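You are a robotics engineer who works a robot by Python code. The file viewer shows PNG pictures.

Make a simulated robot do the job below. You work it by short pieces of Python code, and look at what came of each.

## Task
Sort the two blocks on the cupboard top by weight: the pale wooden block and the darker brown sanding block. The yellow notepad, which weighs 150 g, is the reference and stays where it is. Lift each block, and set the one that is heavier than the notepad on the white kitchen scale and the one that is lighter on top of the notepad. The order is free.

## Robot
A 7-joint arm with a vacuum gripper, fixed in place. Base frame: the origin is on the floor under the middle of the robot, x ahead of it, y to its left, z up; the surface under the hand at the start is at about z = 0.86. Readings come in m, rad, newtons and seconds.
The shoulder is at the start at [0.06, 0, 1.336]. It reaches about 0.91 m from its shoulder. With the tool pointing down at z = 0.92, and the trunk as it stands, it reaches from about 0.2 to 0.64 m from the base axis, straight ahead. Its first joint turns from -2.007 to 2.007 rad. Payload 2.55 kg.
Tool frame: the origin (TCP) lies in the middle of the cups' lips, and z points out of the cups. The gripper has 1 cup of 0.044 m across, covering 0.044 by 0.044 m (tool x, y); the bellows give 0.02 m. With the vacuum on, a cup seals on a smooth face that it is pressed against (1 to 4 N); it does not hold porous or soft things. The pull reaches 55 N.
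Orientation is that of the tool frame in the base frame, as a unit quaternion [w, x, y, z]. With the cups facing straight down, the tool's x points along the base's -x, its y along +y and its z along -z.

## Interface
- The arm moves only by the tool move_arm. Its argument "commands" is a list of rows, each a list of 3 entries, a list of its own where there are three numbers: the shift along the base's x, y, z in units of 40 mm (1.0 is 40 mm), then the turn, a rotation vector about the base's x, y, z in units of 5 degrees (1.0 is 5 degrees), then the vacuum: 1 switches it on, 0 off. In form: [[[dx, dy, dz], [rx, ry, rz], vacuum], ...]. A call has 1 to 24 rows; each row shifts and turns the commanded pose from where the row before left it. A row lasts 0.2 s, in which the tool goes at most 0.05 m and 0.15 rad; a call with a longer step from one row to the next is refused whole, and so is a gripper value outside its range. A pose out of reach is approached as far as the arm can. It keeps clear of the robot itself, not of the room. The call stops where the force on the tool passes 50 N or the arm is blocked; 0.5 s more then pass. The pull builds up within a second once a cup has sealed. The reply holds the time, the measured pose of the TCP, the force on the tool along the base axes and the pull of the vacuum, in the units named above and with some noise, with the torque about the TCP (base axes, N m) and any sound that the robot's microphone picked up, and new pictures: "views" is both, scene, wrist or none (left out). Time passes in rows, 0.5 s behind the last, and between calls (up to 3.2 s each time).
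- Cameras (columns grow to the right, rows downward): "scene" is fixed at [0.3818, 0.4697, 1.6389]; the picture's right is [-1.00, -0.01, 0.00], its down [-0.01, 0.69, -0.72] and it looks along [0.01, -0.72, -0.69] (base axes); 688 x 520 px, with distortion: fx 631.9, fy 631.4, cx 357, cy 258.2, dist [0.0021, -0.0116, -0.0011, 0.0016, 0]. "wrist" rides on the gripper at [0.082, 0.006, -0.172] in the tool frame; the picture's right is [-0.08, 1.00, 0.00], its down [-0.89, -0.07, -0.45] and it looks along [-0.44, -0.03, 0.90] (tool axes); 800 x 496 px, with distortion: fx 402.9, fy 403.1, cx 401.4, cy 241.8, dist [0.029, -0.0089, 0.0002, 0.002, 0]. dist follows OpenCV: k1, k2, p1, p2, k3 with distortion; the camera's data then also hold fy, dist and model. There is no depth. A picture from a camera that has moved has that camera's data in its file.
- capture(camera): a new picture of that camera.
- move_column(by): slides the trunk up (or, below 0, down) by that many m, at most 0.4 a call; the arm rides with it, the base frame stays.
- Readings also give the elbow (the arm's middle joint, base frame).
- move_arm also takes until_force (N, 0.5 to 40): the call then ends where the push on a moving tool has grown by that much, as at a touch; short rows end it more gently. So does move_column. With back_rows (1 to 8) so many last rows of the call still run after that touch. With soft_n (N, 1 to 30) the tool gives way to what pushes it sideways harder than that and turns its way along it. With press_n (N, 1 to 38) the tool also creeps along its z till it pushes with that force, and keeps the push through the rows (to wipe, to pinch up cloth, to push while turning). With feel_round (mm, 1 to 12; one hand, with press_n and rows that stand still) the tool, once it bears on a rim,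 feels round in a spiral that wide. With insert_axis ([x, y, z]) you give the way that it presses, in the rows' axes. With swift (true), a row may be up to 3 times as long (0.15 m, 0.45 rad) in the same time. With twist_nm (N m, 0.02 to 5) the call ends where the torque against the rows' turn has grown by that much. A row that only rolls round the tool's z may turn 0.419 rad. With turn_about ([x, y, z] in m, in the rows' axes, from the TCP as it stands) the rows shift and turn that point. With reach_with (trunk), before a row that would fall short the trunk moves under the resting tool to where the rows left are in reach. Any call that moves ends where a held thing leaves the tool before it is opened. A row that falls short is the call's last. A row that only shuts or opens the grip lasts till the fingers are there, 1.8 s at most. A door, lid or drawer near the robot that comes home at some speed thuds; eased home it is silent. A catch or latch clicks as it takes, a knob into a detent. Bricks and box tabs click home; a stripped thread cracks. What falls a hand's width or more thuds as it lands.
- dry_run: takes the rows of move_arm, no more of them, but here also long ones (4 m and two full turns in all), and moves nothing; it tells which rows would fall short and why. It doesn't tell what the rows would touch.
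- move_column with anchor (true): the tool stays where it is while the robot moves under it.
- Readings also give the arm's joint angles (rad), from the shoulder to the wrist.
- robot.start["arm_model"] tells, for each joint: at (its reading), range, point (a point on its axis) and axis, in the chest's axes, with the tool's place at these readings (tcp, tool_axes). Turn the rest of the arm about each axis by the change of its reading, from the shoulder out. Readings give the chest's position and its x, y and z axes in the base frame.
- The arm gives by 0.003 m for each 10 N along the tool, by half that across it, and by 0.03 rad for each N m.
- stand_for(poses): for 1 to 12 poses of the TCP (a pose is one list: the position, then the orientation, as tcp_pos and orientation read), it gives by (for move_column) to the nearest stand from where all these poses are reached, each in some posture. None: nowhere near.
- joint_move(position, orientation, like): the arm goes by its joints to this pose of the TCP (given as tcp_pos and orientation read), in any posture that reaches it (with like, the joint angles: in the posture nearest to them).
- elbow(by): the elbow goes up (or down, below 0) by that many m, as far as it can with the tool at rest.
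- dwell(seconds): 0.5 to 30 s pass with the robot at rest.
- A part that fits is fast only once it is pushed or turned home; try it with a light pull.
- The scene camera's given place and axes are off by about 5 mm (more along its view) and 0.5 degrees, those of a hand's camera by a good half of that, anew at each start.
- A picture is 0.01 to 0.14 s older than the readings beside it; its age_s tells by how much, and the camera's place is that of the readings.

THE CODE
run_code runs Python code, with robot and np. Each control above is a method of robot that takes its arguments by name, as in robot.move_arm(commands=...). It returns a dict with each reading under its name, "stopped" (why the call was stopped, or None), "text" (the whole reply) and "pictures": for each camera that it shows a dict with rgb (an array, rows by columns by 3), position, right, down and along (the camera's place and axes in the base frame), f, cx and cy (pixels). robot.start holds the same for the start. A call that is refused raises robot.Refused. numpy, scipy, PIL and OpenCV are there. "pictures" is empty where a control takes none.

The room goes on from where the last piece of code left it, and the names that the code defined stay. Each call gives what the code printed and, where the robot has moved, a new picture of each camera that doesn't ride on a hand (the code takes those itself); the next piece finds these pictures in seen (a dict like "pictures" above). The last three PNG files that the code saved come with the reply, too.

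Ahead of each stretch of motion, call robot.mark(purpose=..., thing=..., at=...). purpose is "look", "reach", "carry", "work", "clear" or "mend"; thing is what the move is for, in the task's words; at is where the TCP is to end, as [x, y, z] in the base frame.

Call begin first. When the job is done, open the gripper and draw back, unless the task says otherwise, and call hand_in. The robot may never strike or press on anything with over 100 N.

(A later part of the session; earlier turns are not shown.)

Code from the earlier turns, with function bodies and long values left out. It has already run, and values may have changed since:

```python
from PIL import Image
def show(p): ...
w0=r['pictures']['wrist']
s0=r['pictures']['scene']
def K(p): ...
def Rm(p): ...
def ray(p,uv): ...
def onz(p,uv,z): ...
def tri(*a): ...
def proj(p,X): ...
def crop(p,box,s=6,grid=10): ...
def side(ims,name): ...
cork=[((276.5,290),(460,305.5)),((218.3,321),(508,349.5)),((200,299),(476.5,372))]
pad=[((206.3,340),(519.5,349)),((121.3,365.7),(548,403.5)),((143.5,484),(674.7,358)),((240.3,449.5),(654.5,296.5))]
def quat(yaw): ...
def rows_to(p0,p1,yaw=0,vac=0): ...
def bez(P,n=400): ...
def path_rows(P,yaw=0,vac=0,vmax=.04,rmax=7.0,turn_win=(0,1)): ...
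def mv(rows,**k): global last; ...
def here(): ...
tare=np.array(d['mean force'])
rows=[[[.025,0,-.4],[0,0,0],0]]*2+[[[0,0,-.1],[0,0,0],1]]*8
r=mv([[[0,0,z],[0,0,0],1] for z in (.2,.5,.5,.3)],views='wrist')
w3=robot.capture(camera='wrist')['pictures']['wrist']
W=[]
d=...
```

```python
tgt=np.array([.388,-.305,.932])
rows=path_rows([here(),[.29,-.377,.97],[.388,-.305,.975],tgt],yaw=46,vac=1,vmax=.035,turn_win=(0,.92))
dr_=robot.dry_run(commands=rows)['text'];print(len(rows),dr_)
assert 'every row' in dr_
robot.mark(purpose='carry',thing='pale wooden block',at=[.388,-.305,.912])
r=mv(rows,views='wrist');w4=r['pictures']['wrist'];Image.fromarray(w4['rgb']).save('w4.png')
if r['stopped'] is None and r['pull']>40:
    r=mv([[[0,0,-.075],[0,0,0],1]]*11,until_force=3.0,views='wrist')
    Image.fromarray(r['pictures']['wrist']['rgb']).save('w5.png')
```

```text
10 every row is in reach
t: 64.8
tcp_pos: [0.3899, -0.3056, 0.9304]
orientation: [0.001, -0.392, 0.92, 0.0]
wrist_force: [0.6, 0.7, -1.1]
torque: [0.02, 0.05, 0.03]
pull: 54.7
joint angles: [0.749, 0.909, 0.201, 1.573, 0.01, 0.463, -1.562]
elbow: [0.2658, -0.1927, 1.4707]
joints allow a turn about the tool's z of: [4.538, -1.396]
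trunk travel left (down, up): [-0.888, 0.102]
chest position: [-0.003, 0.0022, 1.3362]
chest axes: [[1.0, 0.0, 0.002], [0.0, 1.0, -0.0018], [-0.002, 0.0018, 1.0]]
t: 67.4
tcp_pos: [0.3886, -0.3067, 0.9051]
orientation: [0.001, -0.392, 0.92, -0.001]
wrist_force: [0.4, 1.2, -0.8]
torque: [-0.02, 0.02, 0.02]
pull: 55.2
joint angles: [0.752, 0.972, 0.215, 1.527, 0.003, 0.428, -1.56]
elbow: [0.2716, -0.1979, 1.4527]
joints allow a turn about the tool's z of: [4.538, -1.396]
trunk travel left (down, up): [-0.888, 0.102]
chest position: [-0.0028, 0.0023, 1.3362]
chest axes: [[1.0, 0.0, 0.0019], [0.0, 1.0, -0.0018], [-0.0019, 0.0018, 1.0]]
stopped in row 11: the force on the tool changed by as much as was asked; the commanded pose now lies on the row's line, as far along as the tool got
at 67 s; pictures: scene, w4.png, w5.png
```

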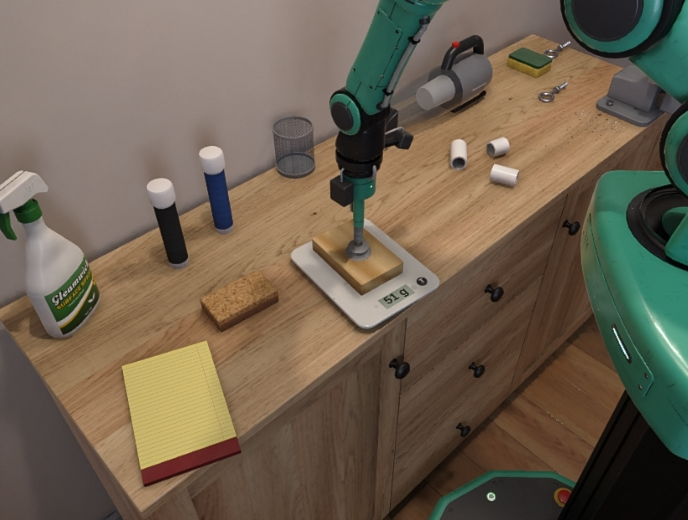

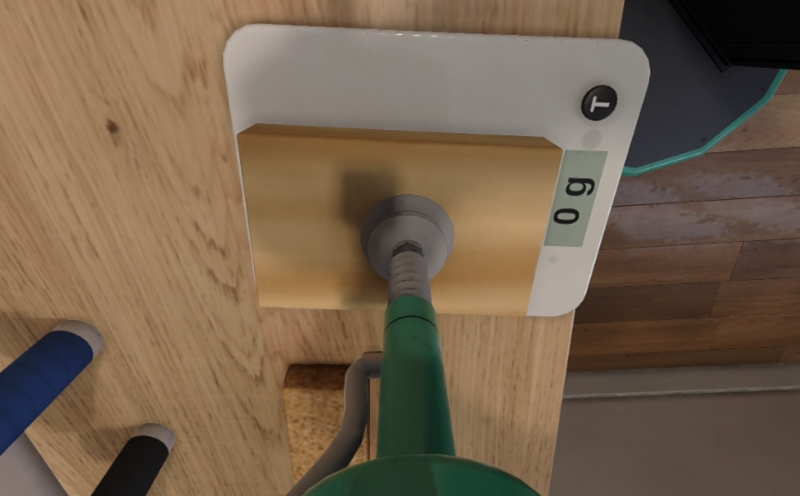

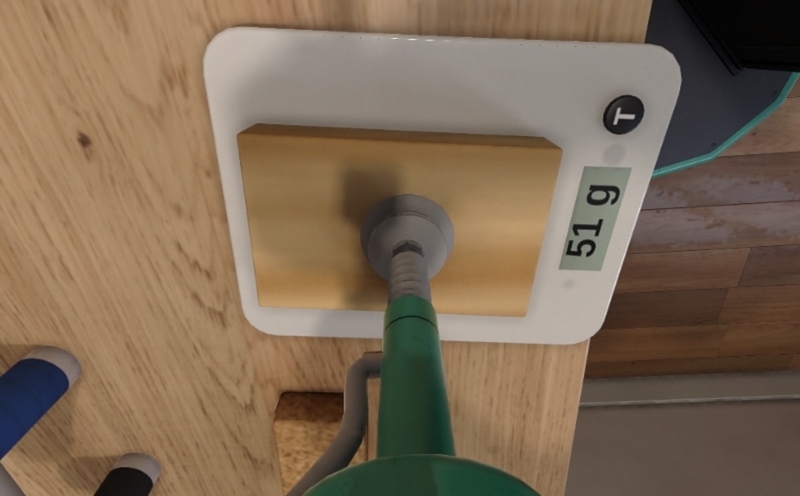

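```python
robot.mark(purpose='clear',thing='pale wooden block',at=[.392,-.305,.945])
r=mv([[[0,0,0],[0,0,0],0]]*3+[[[0,0,.2],[0,0,0],0],[[.02,.01,.4],[0,0,0],0],[[.08,.04,.4],[0,0,0],0]],views='wrist')
w6=robot.capture(camera='wrist')['pictures']['wrist'];Image.fromarray(w6['rgb']).save('w6.png')
```

```text
t: 69.9
tcp_pos: [0.3931, -0.3058, 0.9446]
orientation: [0.001, -0.392, 0.92, -0.001]
wrist_force: [0.4, -0.7, 0.4]
torque: [-0.03, 0.03, -0.01]
pull: 0.1
joint angles: [0.744, 0.859, 0.206, 1.602, 0.003, 0.473, -1.55]
elbow: [0.2603, -0.1834, 1.4858]
joints allow a turn about the tool's z of: [4.538, -1.396]
trunk travel left (down, up): [-0.888, 0.102]
chest position: [0.0009, -0.0014, 1.3355]
chest axes: [[1.0, 0.0, -0.0008], [0.0, 1.0, 0.0003], [0.0008, -0.0003, 1.0]]
at 70 s; pictures: scene, w6.png
```

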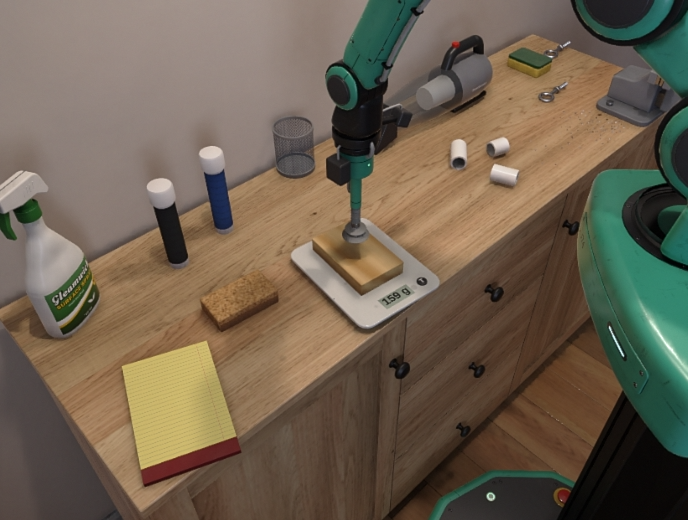

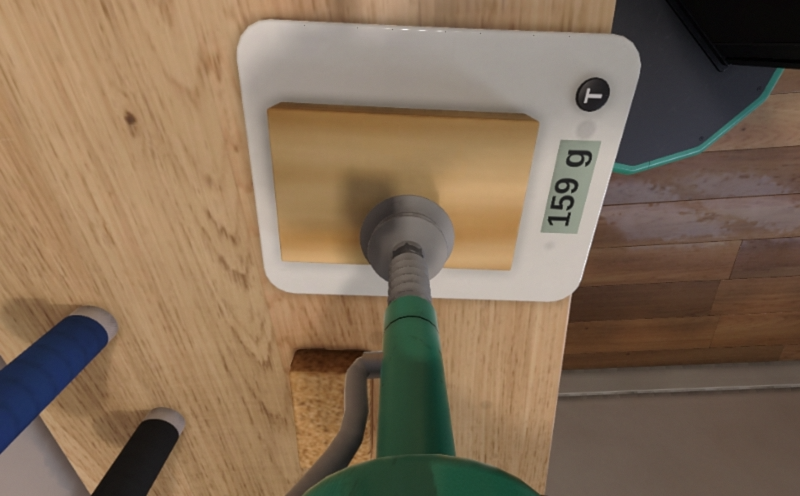

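```python
tgt=np.array([.577,-.2185,.925])
rows=path_rows([here(),[.47,-.27,.975],[.577,-.2185,.975],tgt],vac=0,vmax=.04)
dr_=robot.dry_run(commands=rows+[[[0,0,-1.2],[0,0,0],0]])['text'];print(len(rows),dr_)
assert 'every row' in dr_
robot.mark(purpose='reach',thing='darker brown sanding block',at=[.577,-.2185,.89])
r=mv(rows,views='wrist')
d=robot.dwell(seconds=4);print(d['mean force'],d['tcp_pos']);tare2=np.array(d['mean force']);last=d
w7=robot.capture(camera='wrist')['pictures']['wrist'];Image.fromarray(w7['rgb']).save('w7.png')
crop(w7,(320,90,490,320),5).save('a.png')
```

```text
8 every row is in reach
t: 71.9
tcp_pos: [0.5764, -0.2173, 0.925]
orientation: [0.0, -0.391, 0.92, 0.0]
wrist_force: [1.2, 0.3, 1.1]
torque: [-0.01, 0.01, 0.04]
pull: 0.1
joint angles: [0.398, 1.237, 0.054, 1.063, 0.0, 0.785, -1.203]
elbow: [0.3442, -0.1194, 1.3994]
joints allow a turn about the tool's z of: [4.189, -1.745]
trunk travel left (down, up): [-0.888, 0.102]
chest position: [0.0012, -0.0002, 1.3358]
chest axes: [[1.0, 0.0, -0.0015], [0.0, 1.0, 0.0], [0.0015, 0.0, 1.0]]
[0.01, 0.03, 0.23] [0.5763, -0.2175, 0.9246]
at 76 s; pictures: scene, w7.png, a.png
```

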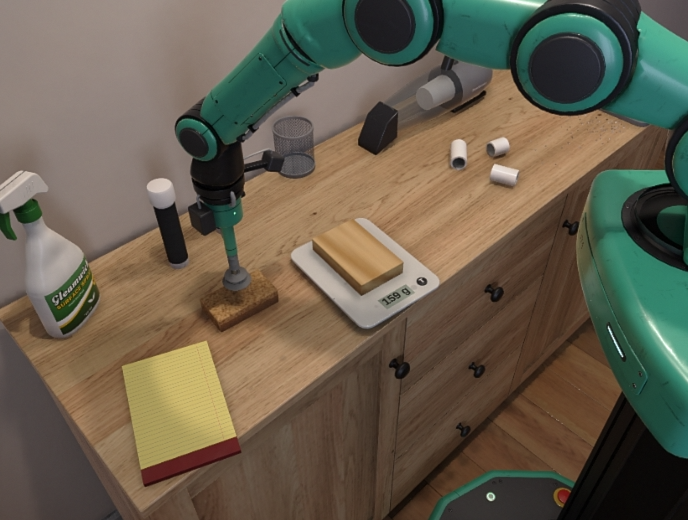

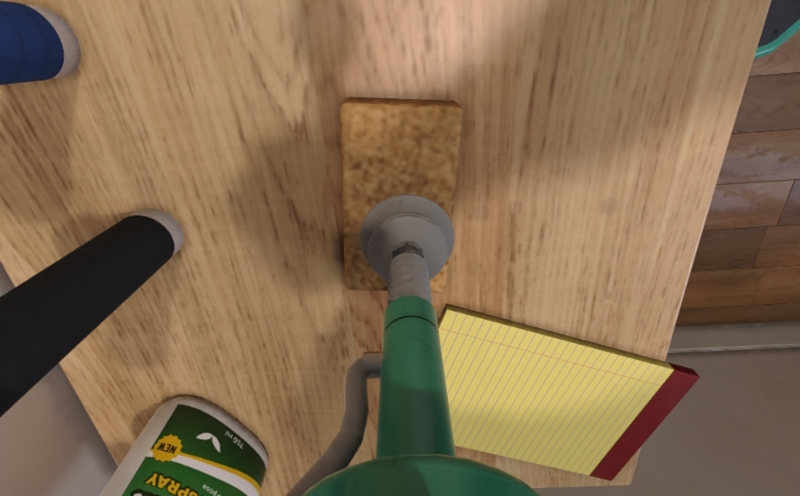

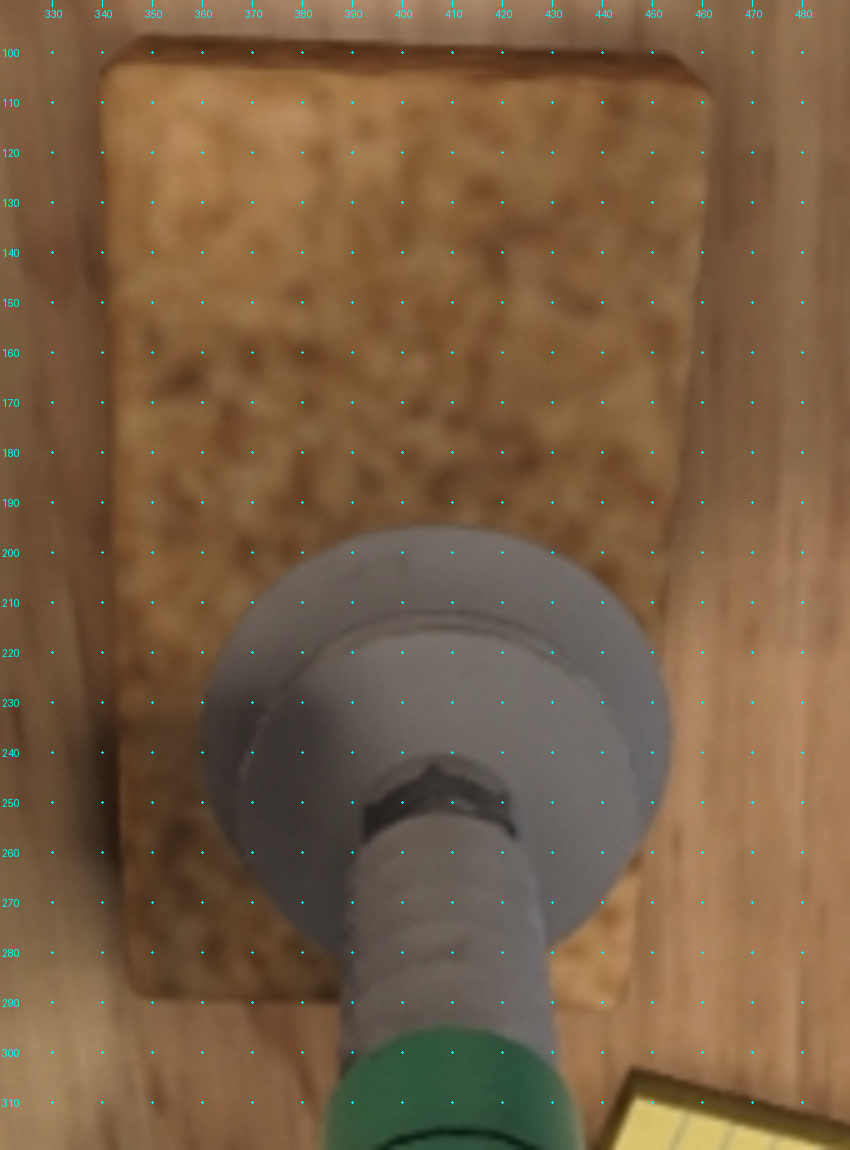

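```python
cc=[(339.7,102),(462.5,106.5),(444.7,291.5),(344.3,289.3)]
for z in(.885,.89,.895):
    P=np.array([onz(w7,c,z) for c in cc]);print(z,P.mean(0),np.linalg.norm(P-np.roll(P,1,0),axis=1))
v=(P[2]+P[3]-P[0]-P[1]);print('axis',np.degrees(np.arctan2(v[1],v[0])))
for (a,b),c in zip(cork,cc[1:]): print(tri((s0,a),(w7,c)),tri((w0,b),(w7,c))[0])
print('tcp proj',proj(w7,here()), 'cup edges',[onz(w7,c,here()[2])-here() for c in[(359.5,235),(454,236),(407,194.3)]])
pc=[(446.5,308.5),None,(612,480),(699.5,375.5)]
for (a,b),c in zip(pad,pc):
    if c: print('pad',tri((s0,a),(w7,c))[0],tri((w0,b),(w7,c))[0],onz(w7,c,.871))
```

```text
0.885 [ 0.5788 -0.2176  0.885 ] [0.1108 0.0613 0.11   0.0625]
0.89 [ 0.5772 -0.2189  0.89  ] [0.1081 0.0598 0.1074 0.061 ]
0.895 [ 0.5757 -0.2202  0.895 ] [0.1055 0.0584 0.1048 0.0595]
axis 39.3920906810723
(array([ 0.5177, -0.2306,  0.894 ]), [np.float64(0.0011926657934733338), np.float64(0.0011926657934733524)]) [ 0.5167 -0.2291  0.889 ]
(array([ 0.5999, -0.1632,  0.8938]), [np.float64(0.0021506048815658025), np.float64(0.002150604881565473)]) [ 0.6001 -0.1603  0.8878]
(array([ 0.6379, -0.2091,  0.8935]), [np.float64(0.0012962859713743305), np.float64(0.0012962859713741555)]) [ 0.6415 -0.206   0.8858]
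tcp proj [400.1044 235.2408] cup edges [array([ 0.0126, -0.0144,  0.    ]), array([-0.0166,  0.0192,  0.    ]), array([-0.0173, -0.0112,  0.    ])]
pad [ 0.6177 -0.1419  0.8734] [ 0.6181 -0.1381  0.8675] [ 0.6161 -0.1408  0.871 ]
pad [0.6546 0.0919 0.8712] [0.6516 0.0948 0.8682] [0.6498 0.0901 0.871 ]
pad [0.539  0.04   0.8697] [0.5366 0.0439 0.867 ] [0.5358 0.0373 0.871 ]
at 76 s; pictures: none, as the robot has not moved
```

```python
robot.mark(purpose='reach',thing='darker brown sanding block',at=[.579,-.221,.888])
rows=[[[.03,-.043,-.275],[0,0,0],0]]*2+[[[0,0,-.1],[0,0,0],1]]*8
r=mv(rows,until_force=3.0,views='wrist')
w8=r['pictures']['wrist'];Image.fromarray(w8['rgb']).save('w8.png')
```

```text
t: 78.4
tcp_pos: [0.5779, -0.2181, 0.8888]
orientation: [0.001, -0.391, 0.92, -0.001]
wrist_force: [-0.1, 0.3, -0.3]
torque: [0.01, 0.01, -0.01]
pull: 55.2
joint angles: [0.401, 1.367, 0.04, 0.946, 0.0, 0.789, -1.206]
elbow: [0.3506, -0.1234, 1.3578]
joints allow a turn about the tool's z of: [4.189, -1.745]
trunk travel left (down, up): [-0.888, 0.102]
chest position: [-0.0034, 0.0024, 1.3357]
chest axes: [[1.0, 0.0, 0.0026], [0.0, 1.0, -0.0016], [-0.0026, 0.0016, 1.0]]
stopped in row 8: the force on the tool changed by as much as was asked; the commanded pose now lies on the row's line, as far along as the tool got
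at 78 s; pictures: scene, w8.png
```

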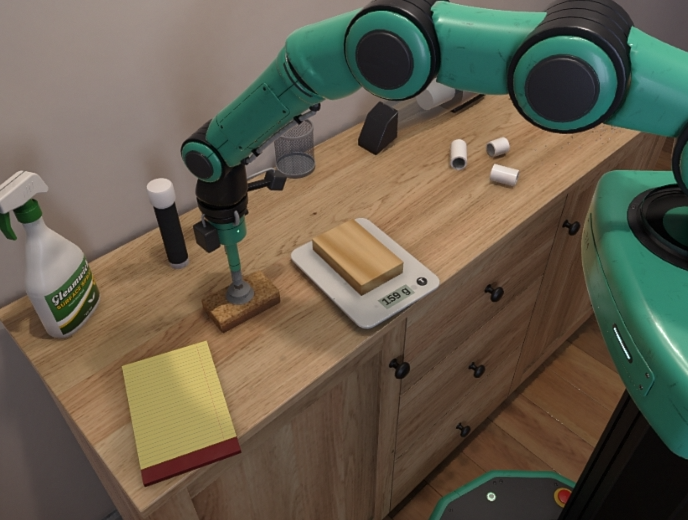

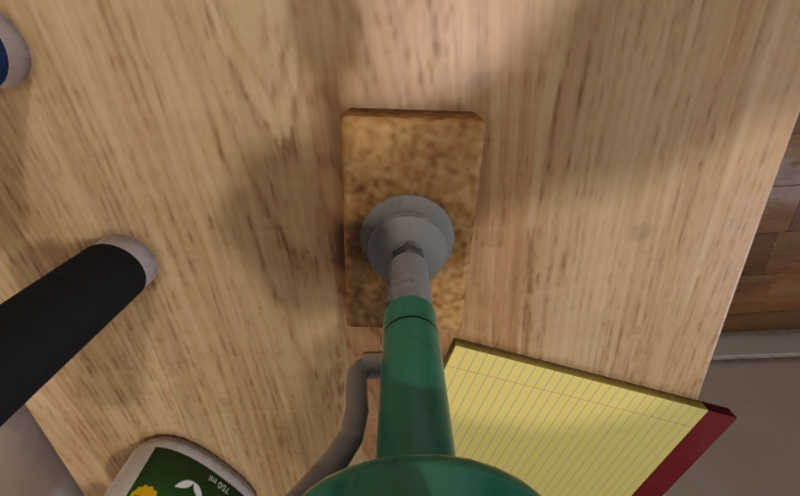

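```python
grip2=here()
robot.mark(purpose='carry',thing='darker brown sanding block',at=[.578,-.219,.94])
r=mv([[[0,0,z],[0,0,0],1] for z in (.2,.4,.4,.25)],views='wrist')
d=robot.dwell(seconds=8);print(d['mean force'],d['pull']);last=d
print('grams',-(d['mean force'][2])/9.81*1000)
w9=robot.capture(camera='wrist')['pictures']['wrist'];Image.fromarray(w9['rgb']).save('w9.png')
```

```text
t: 80.4
tcp_pos: [0.5789, -0.2195, 0.9374]
orientation: [0.001, -0.391, 0.92, -0.001]
wrist_force: [0.6, -0.6, -0.1]
torque: [0.0, -0.02, -0.04]
pull: 54.9
joint angles: [0.403, 1.239, 0.045, 1.03, 0.0, 0.829, -1.208]
elbow: [0.3462, -0.1203, 1.3964]
joints allow a turn about the tool's z of: [4.189, -1.745]
trunk travel left (down, up): [-0.888, 0.102]
chest position: [-0.0034, 0.0024, 1.3357]
chest axes: [[1.0, 0.0, 0.0025], [0.0, 1.0, -0.0017], [-0.0025, 0.0017, 1.0]]
[-0.09, 0.02, -0.48] 55.0
grams 48.929663608562684
at 88 s; pictures: scene, w9.png
```

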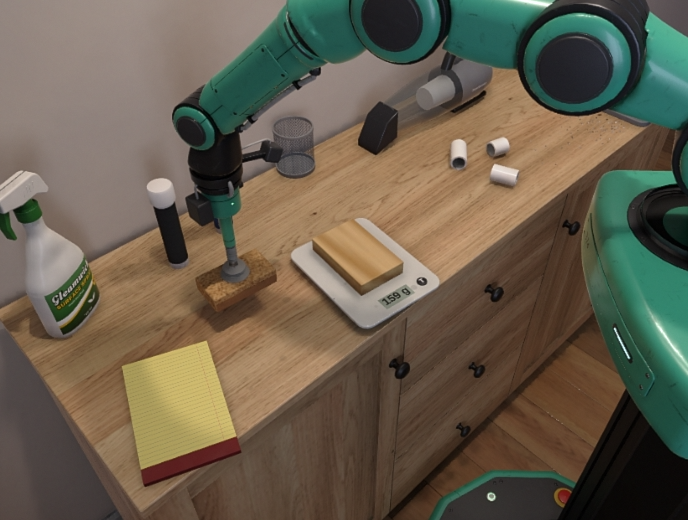

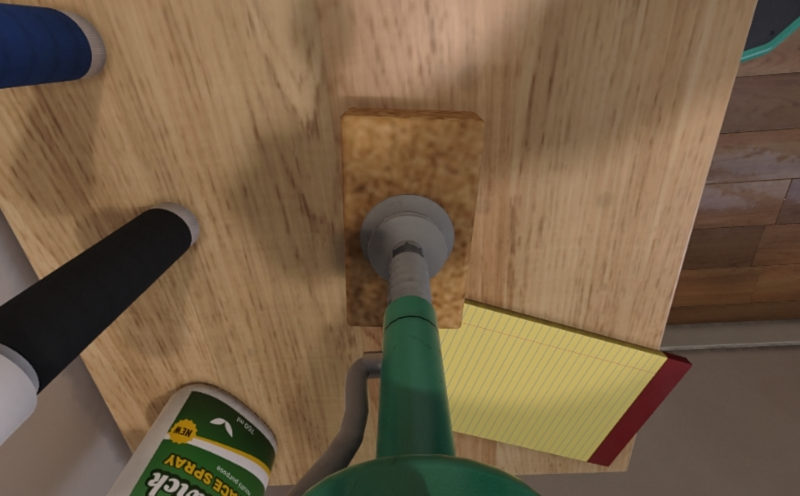

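```python
tgt=np.array([.638,-.031,.915])
rows=path_rows([here(),[.608,-.125,.95],[.638,-.031,.955],tgt],yaw=-16,vac=1,vmax=.035,turn_win=(0,.92))
dr_=robot.dry_run(commands=rows+[[[0,0,-.75],[0,0,0],1]])['text'];print(len(rows),dr_)
assert 'every row' in dr_
robot.mark(purpose='carry',thing='darker brown sanding block',at=[.638,-.031,.896])
r=mv(rows,views='wrist');Image.fromarray(r['pictures']['wrist']['rgb']).save('w10.png')
if r['stopped'] is None and r['pull']>40:
    r=mv([[[0,0,-.075],[0,0,0],1]]*11,until_force=3.0,views='wrist')
    Image.fromarray(r['pictures']['wrist']['rgb']).save('w11.png')
```

```text
9 every row is in reach
t: 90.6
tcp_pos: [0.6379, -0.0339, 0.9153]
orientation: [0.003, -0.261, 0.965, 0.002]
wrist_force: [0.2, -0.7, -0.5]
torque: [-0.01, 0.02, -0.01]
pull: 54.8
joint angles: [0.061, 1.374, 0.019, 0.862, 0.007, 0.883, -0.595]
elbow: [0.3757, -0.0191, 1.3579]
joints allow a turn about the tool's z of: [3.491, -2.443]
trunk travel left (down, up): [-0.888, 0.102]
chest position: [-0.0045, 0.0016, 1.3372]
chest axes: [[1.0, 0.0, 0.0028], [0.0, 1.0, -0.0011], [-0.0028, 0.0011, 1.0]]
t: 92.8
tcp_pos: [0.6384, -0.0311, 0.8983]
orientation: [0.002, -0.258, 0.966, 0.001]
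wrist_force: [0.6, 0.1, 0.6]
torque: [0.0, 0.05, 0.0]
pull: 55.0
joint angles: [0.058, 1.426, 0.017, 0.82, 0.003, 0.876, -0.581]
elbow: [0.3757, -0.02, 1.3441]
joints allow a turn about the tool's z of: [3.491, -2.443]
trunk travel left (down, up): [-0.888, 0.102]
chest position: [-0.0045, 0.0018, 1.3372]
chest axes: [[1.0, 0.0, 0.0028], [0.0, 1.0, -0.0012], [-0.0028, 0.0012, 1.0]]
stopped in row 9: the force on the tool changed by as much as was asked; the commanded pose now lies on the row's line, as far along as the tool got
at 93 s; pictures: scene, w10.png, w11.png
```

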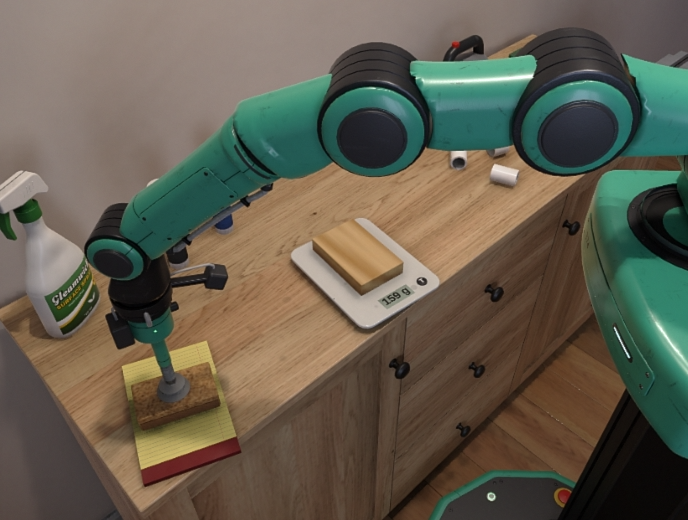

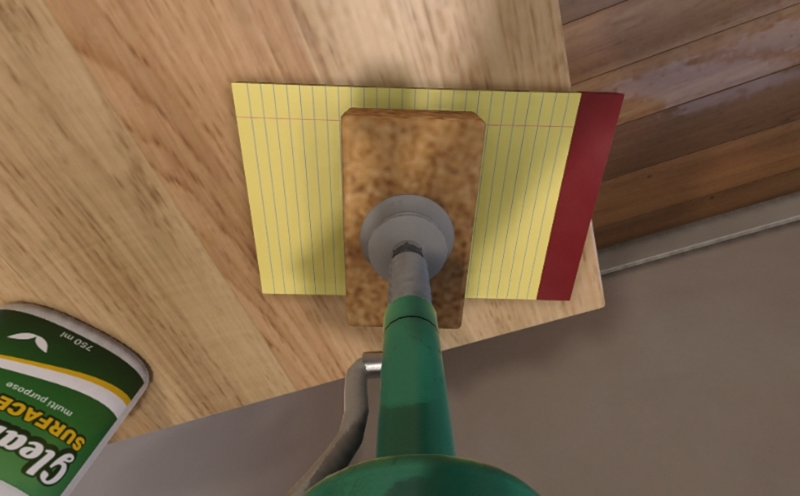

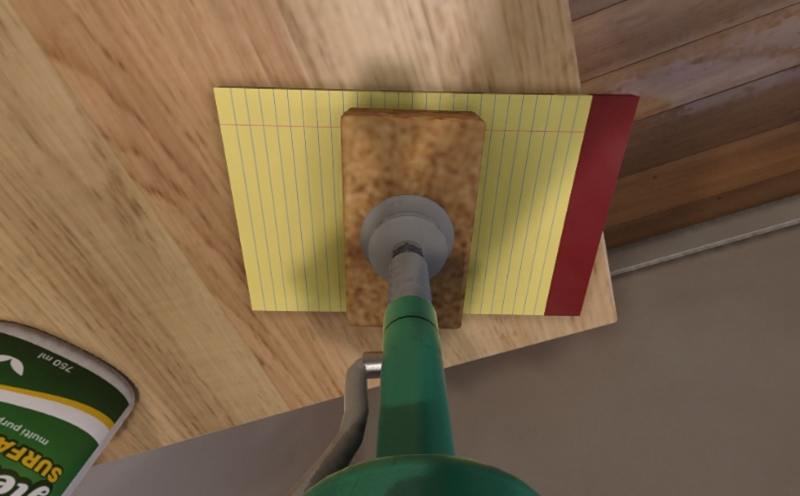

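```python
tgt=np.array([.54,-.03,1.06])
h=here()
rows=[[[0,0,0],[0,0,0],0]]*3+path_rows([h,h+[0,0,.07],h+[0,0,.13],tgt],vac=0,vmax=.04)
dr_=robot.dry_run(commands=rows)['text'];print(len(rows),dr_)
assert 'every row' in dr_
robot.mark(purpose='clear',thing='darker brown sanding block',at=list(map(float,tgt)))
r=mv(rows,views='both')
Image.fromarray(r['pictures']['wrist']['rgb']).save('w12.png')
s1=robot.capture(camera='scene')['pictures']['scene']
Image.fromarray(s1['rgb']).resize((1376,1040),Image.LANCZOS).save('s1.png')
```

```text
11 every row is in reach
t: 96.4
tcp_pos: [0.5403, -0.0325, 1.0585]
orientation: [0.0, -0.258, 0.966, 0.0]
wrist_force: [0.0, 0.5, -0.4]
torque: [0.01, 0.0, 0.03]
pull: 0.0
joint angles: [0.07, 0.665, 0.178, 1.541, 0.0, 0.756, -0.592]
elbow: [0.2999, -0.0183, 1.5377]
joints allow a turn about the tool's z of: [3.491, -2.443]
trunk travel left (down, up): [-0.888, 0.102]
chest position: [0.0012, 0.0011, 1.3367]
chest axes: [[1.0, 0.0, -0.0012], [0.0, 1.0, -0.0009], [0.0012, 0.0009, 1.0]]
at 96 s; pictures: scene, w12.png, s1.png
```

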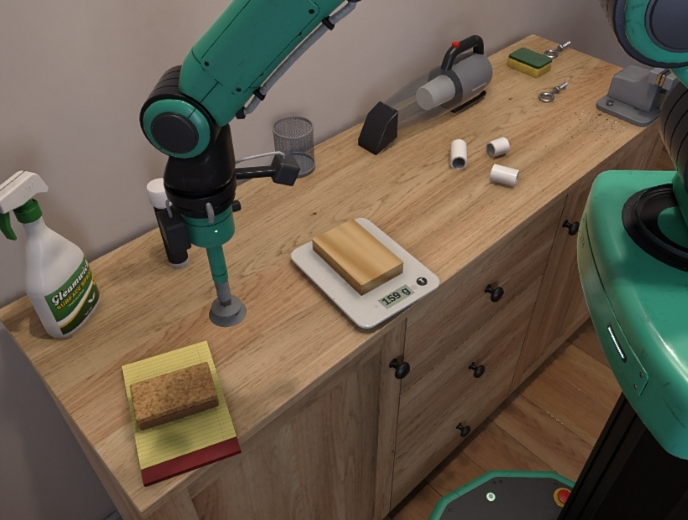

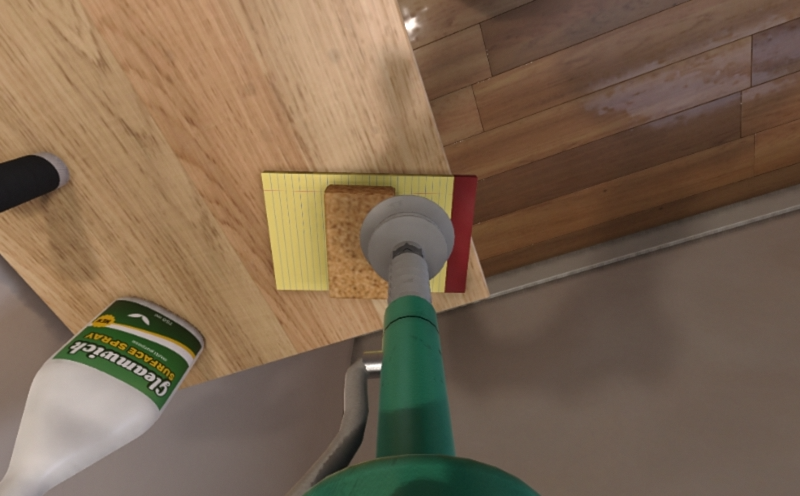

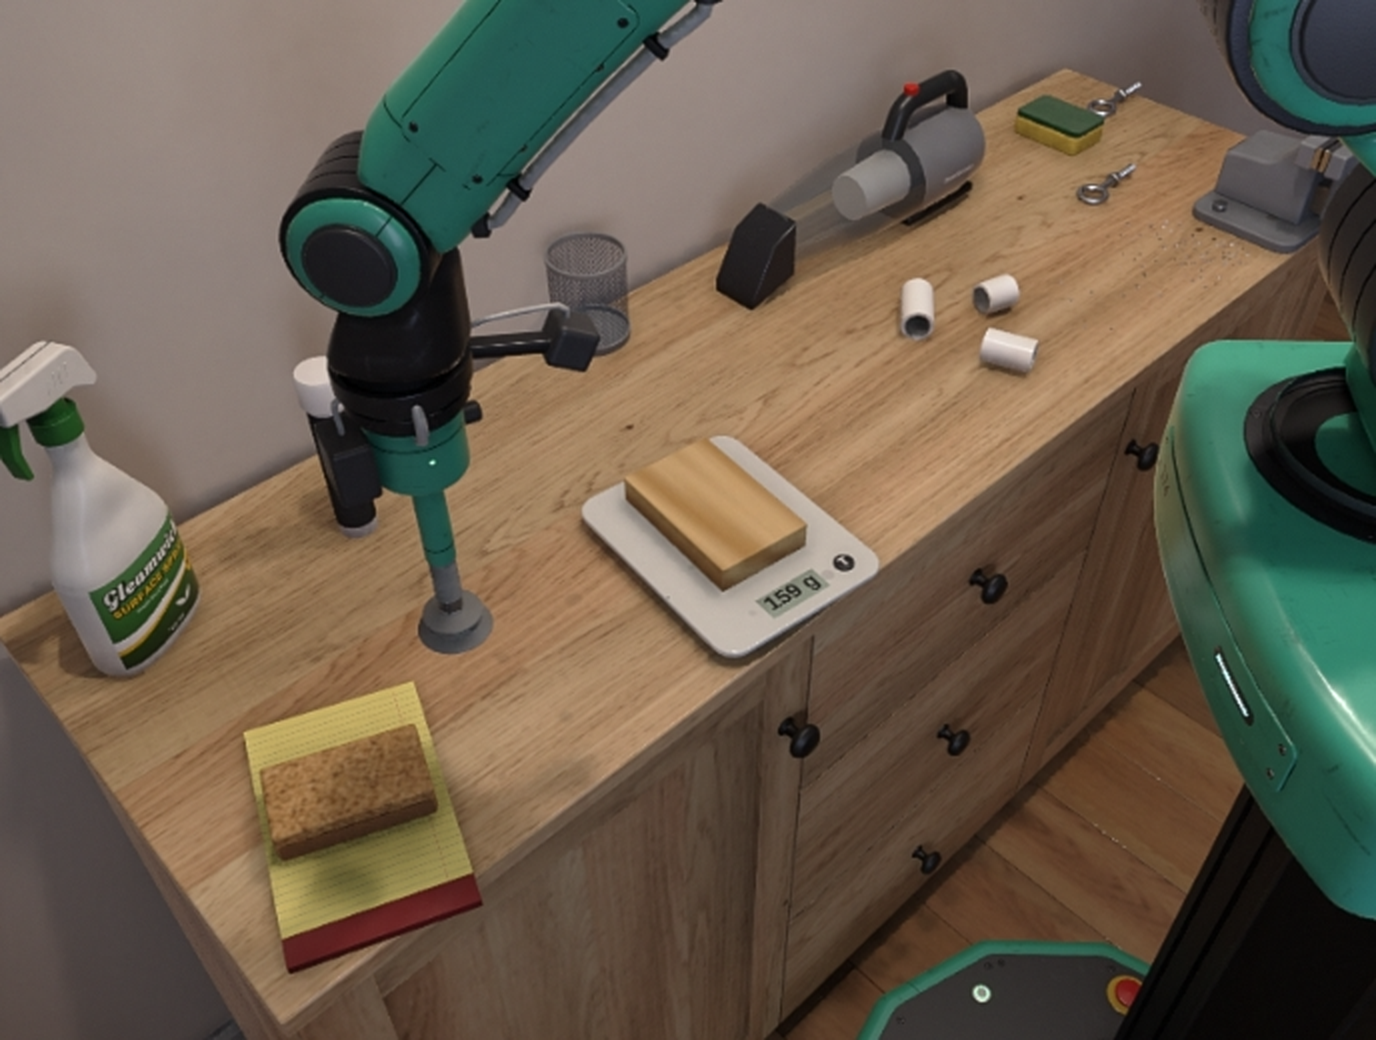

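Request:
hand_in()

```text
Handed in.
```

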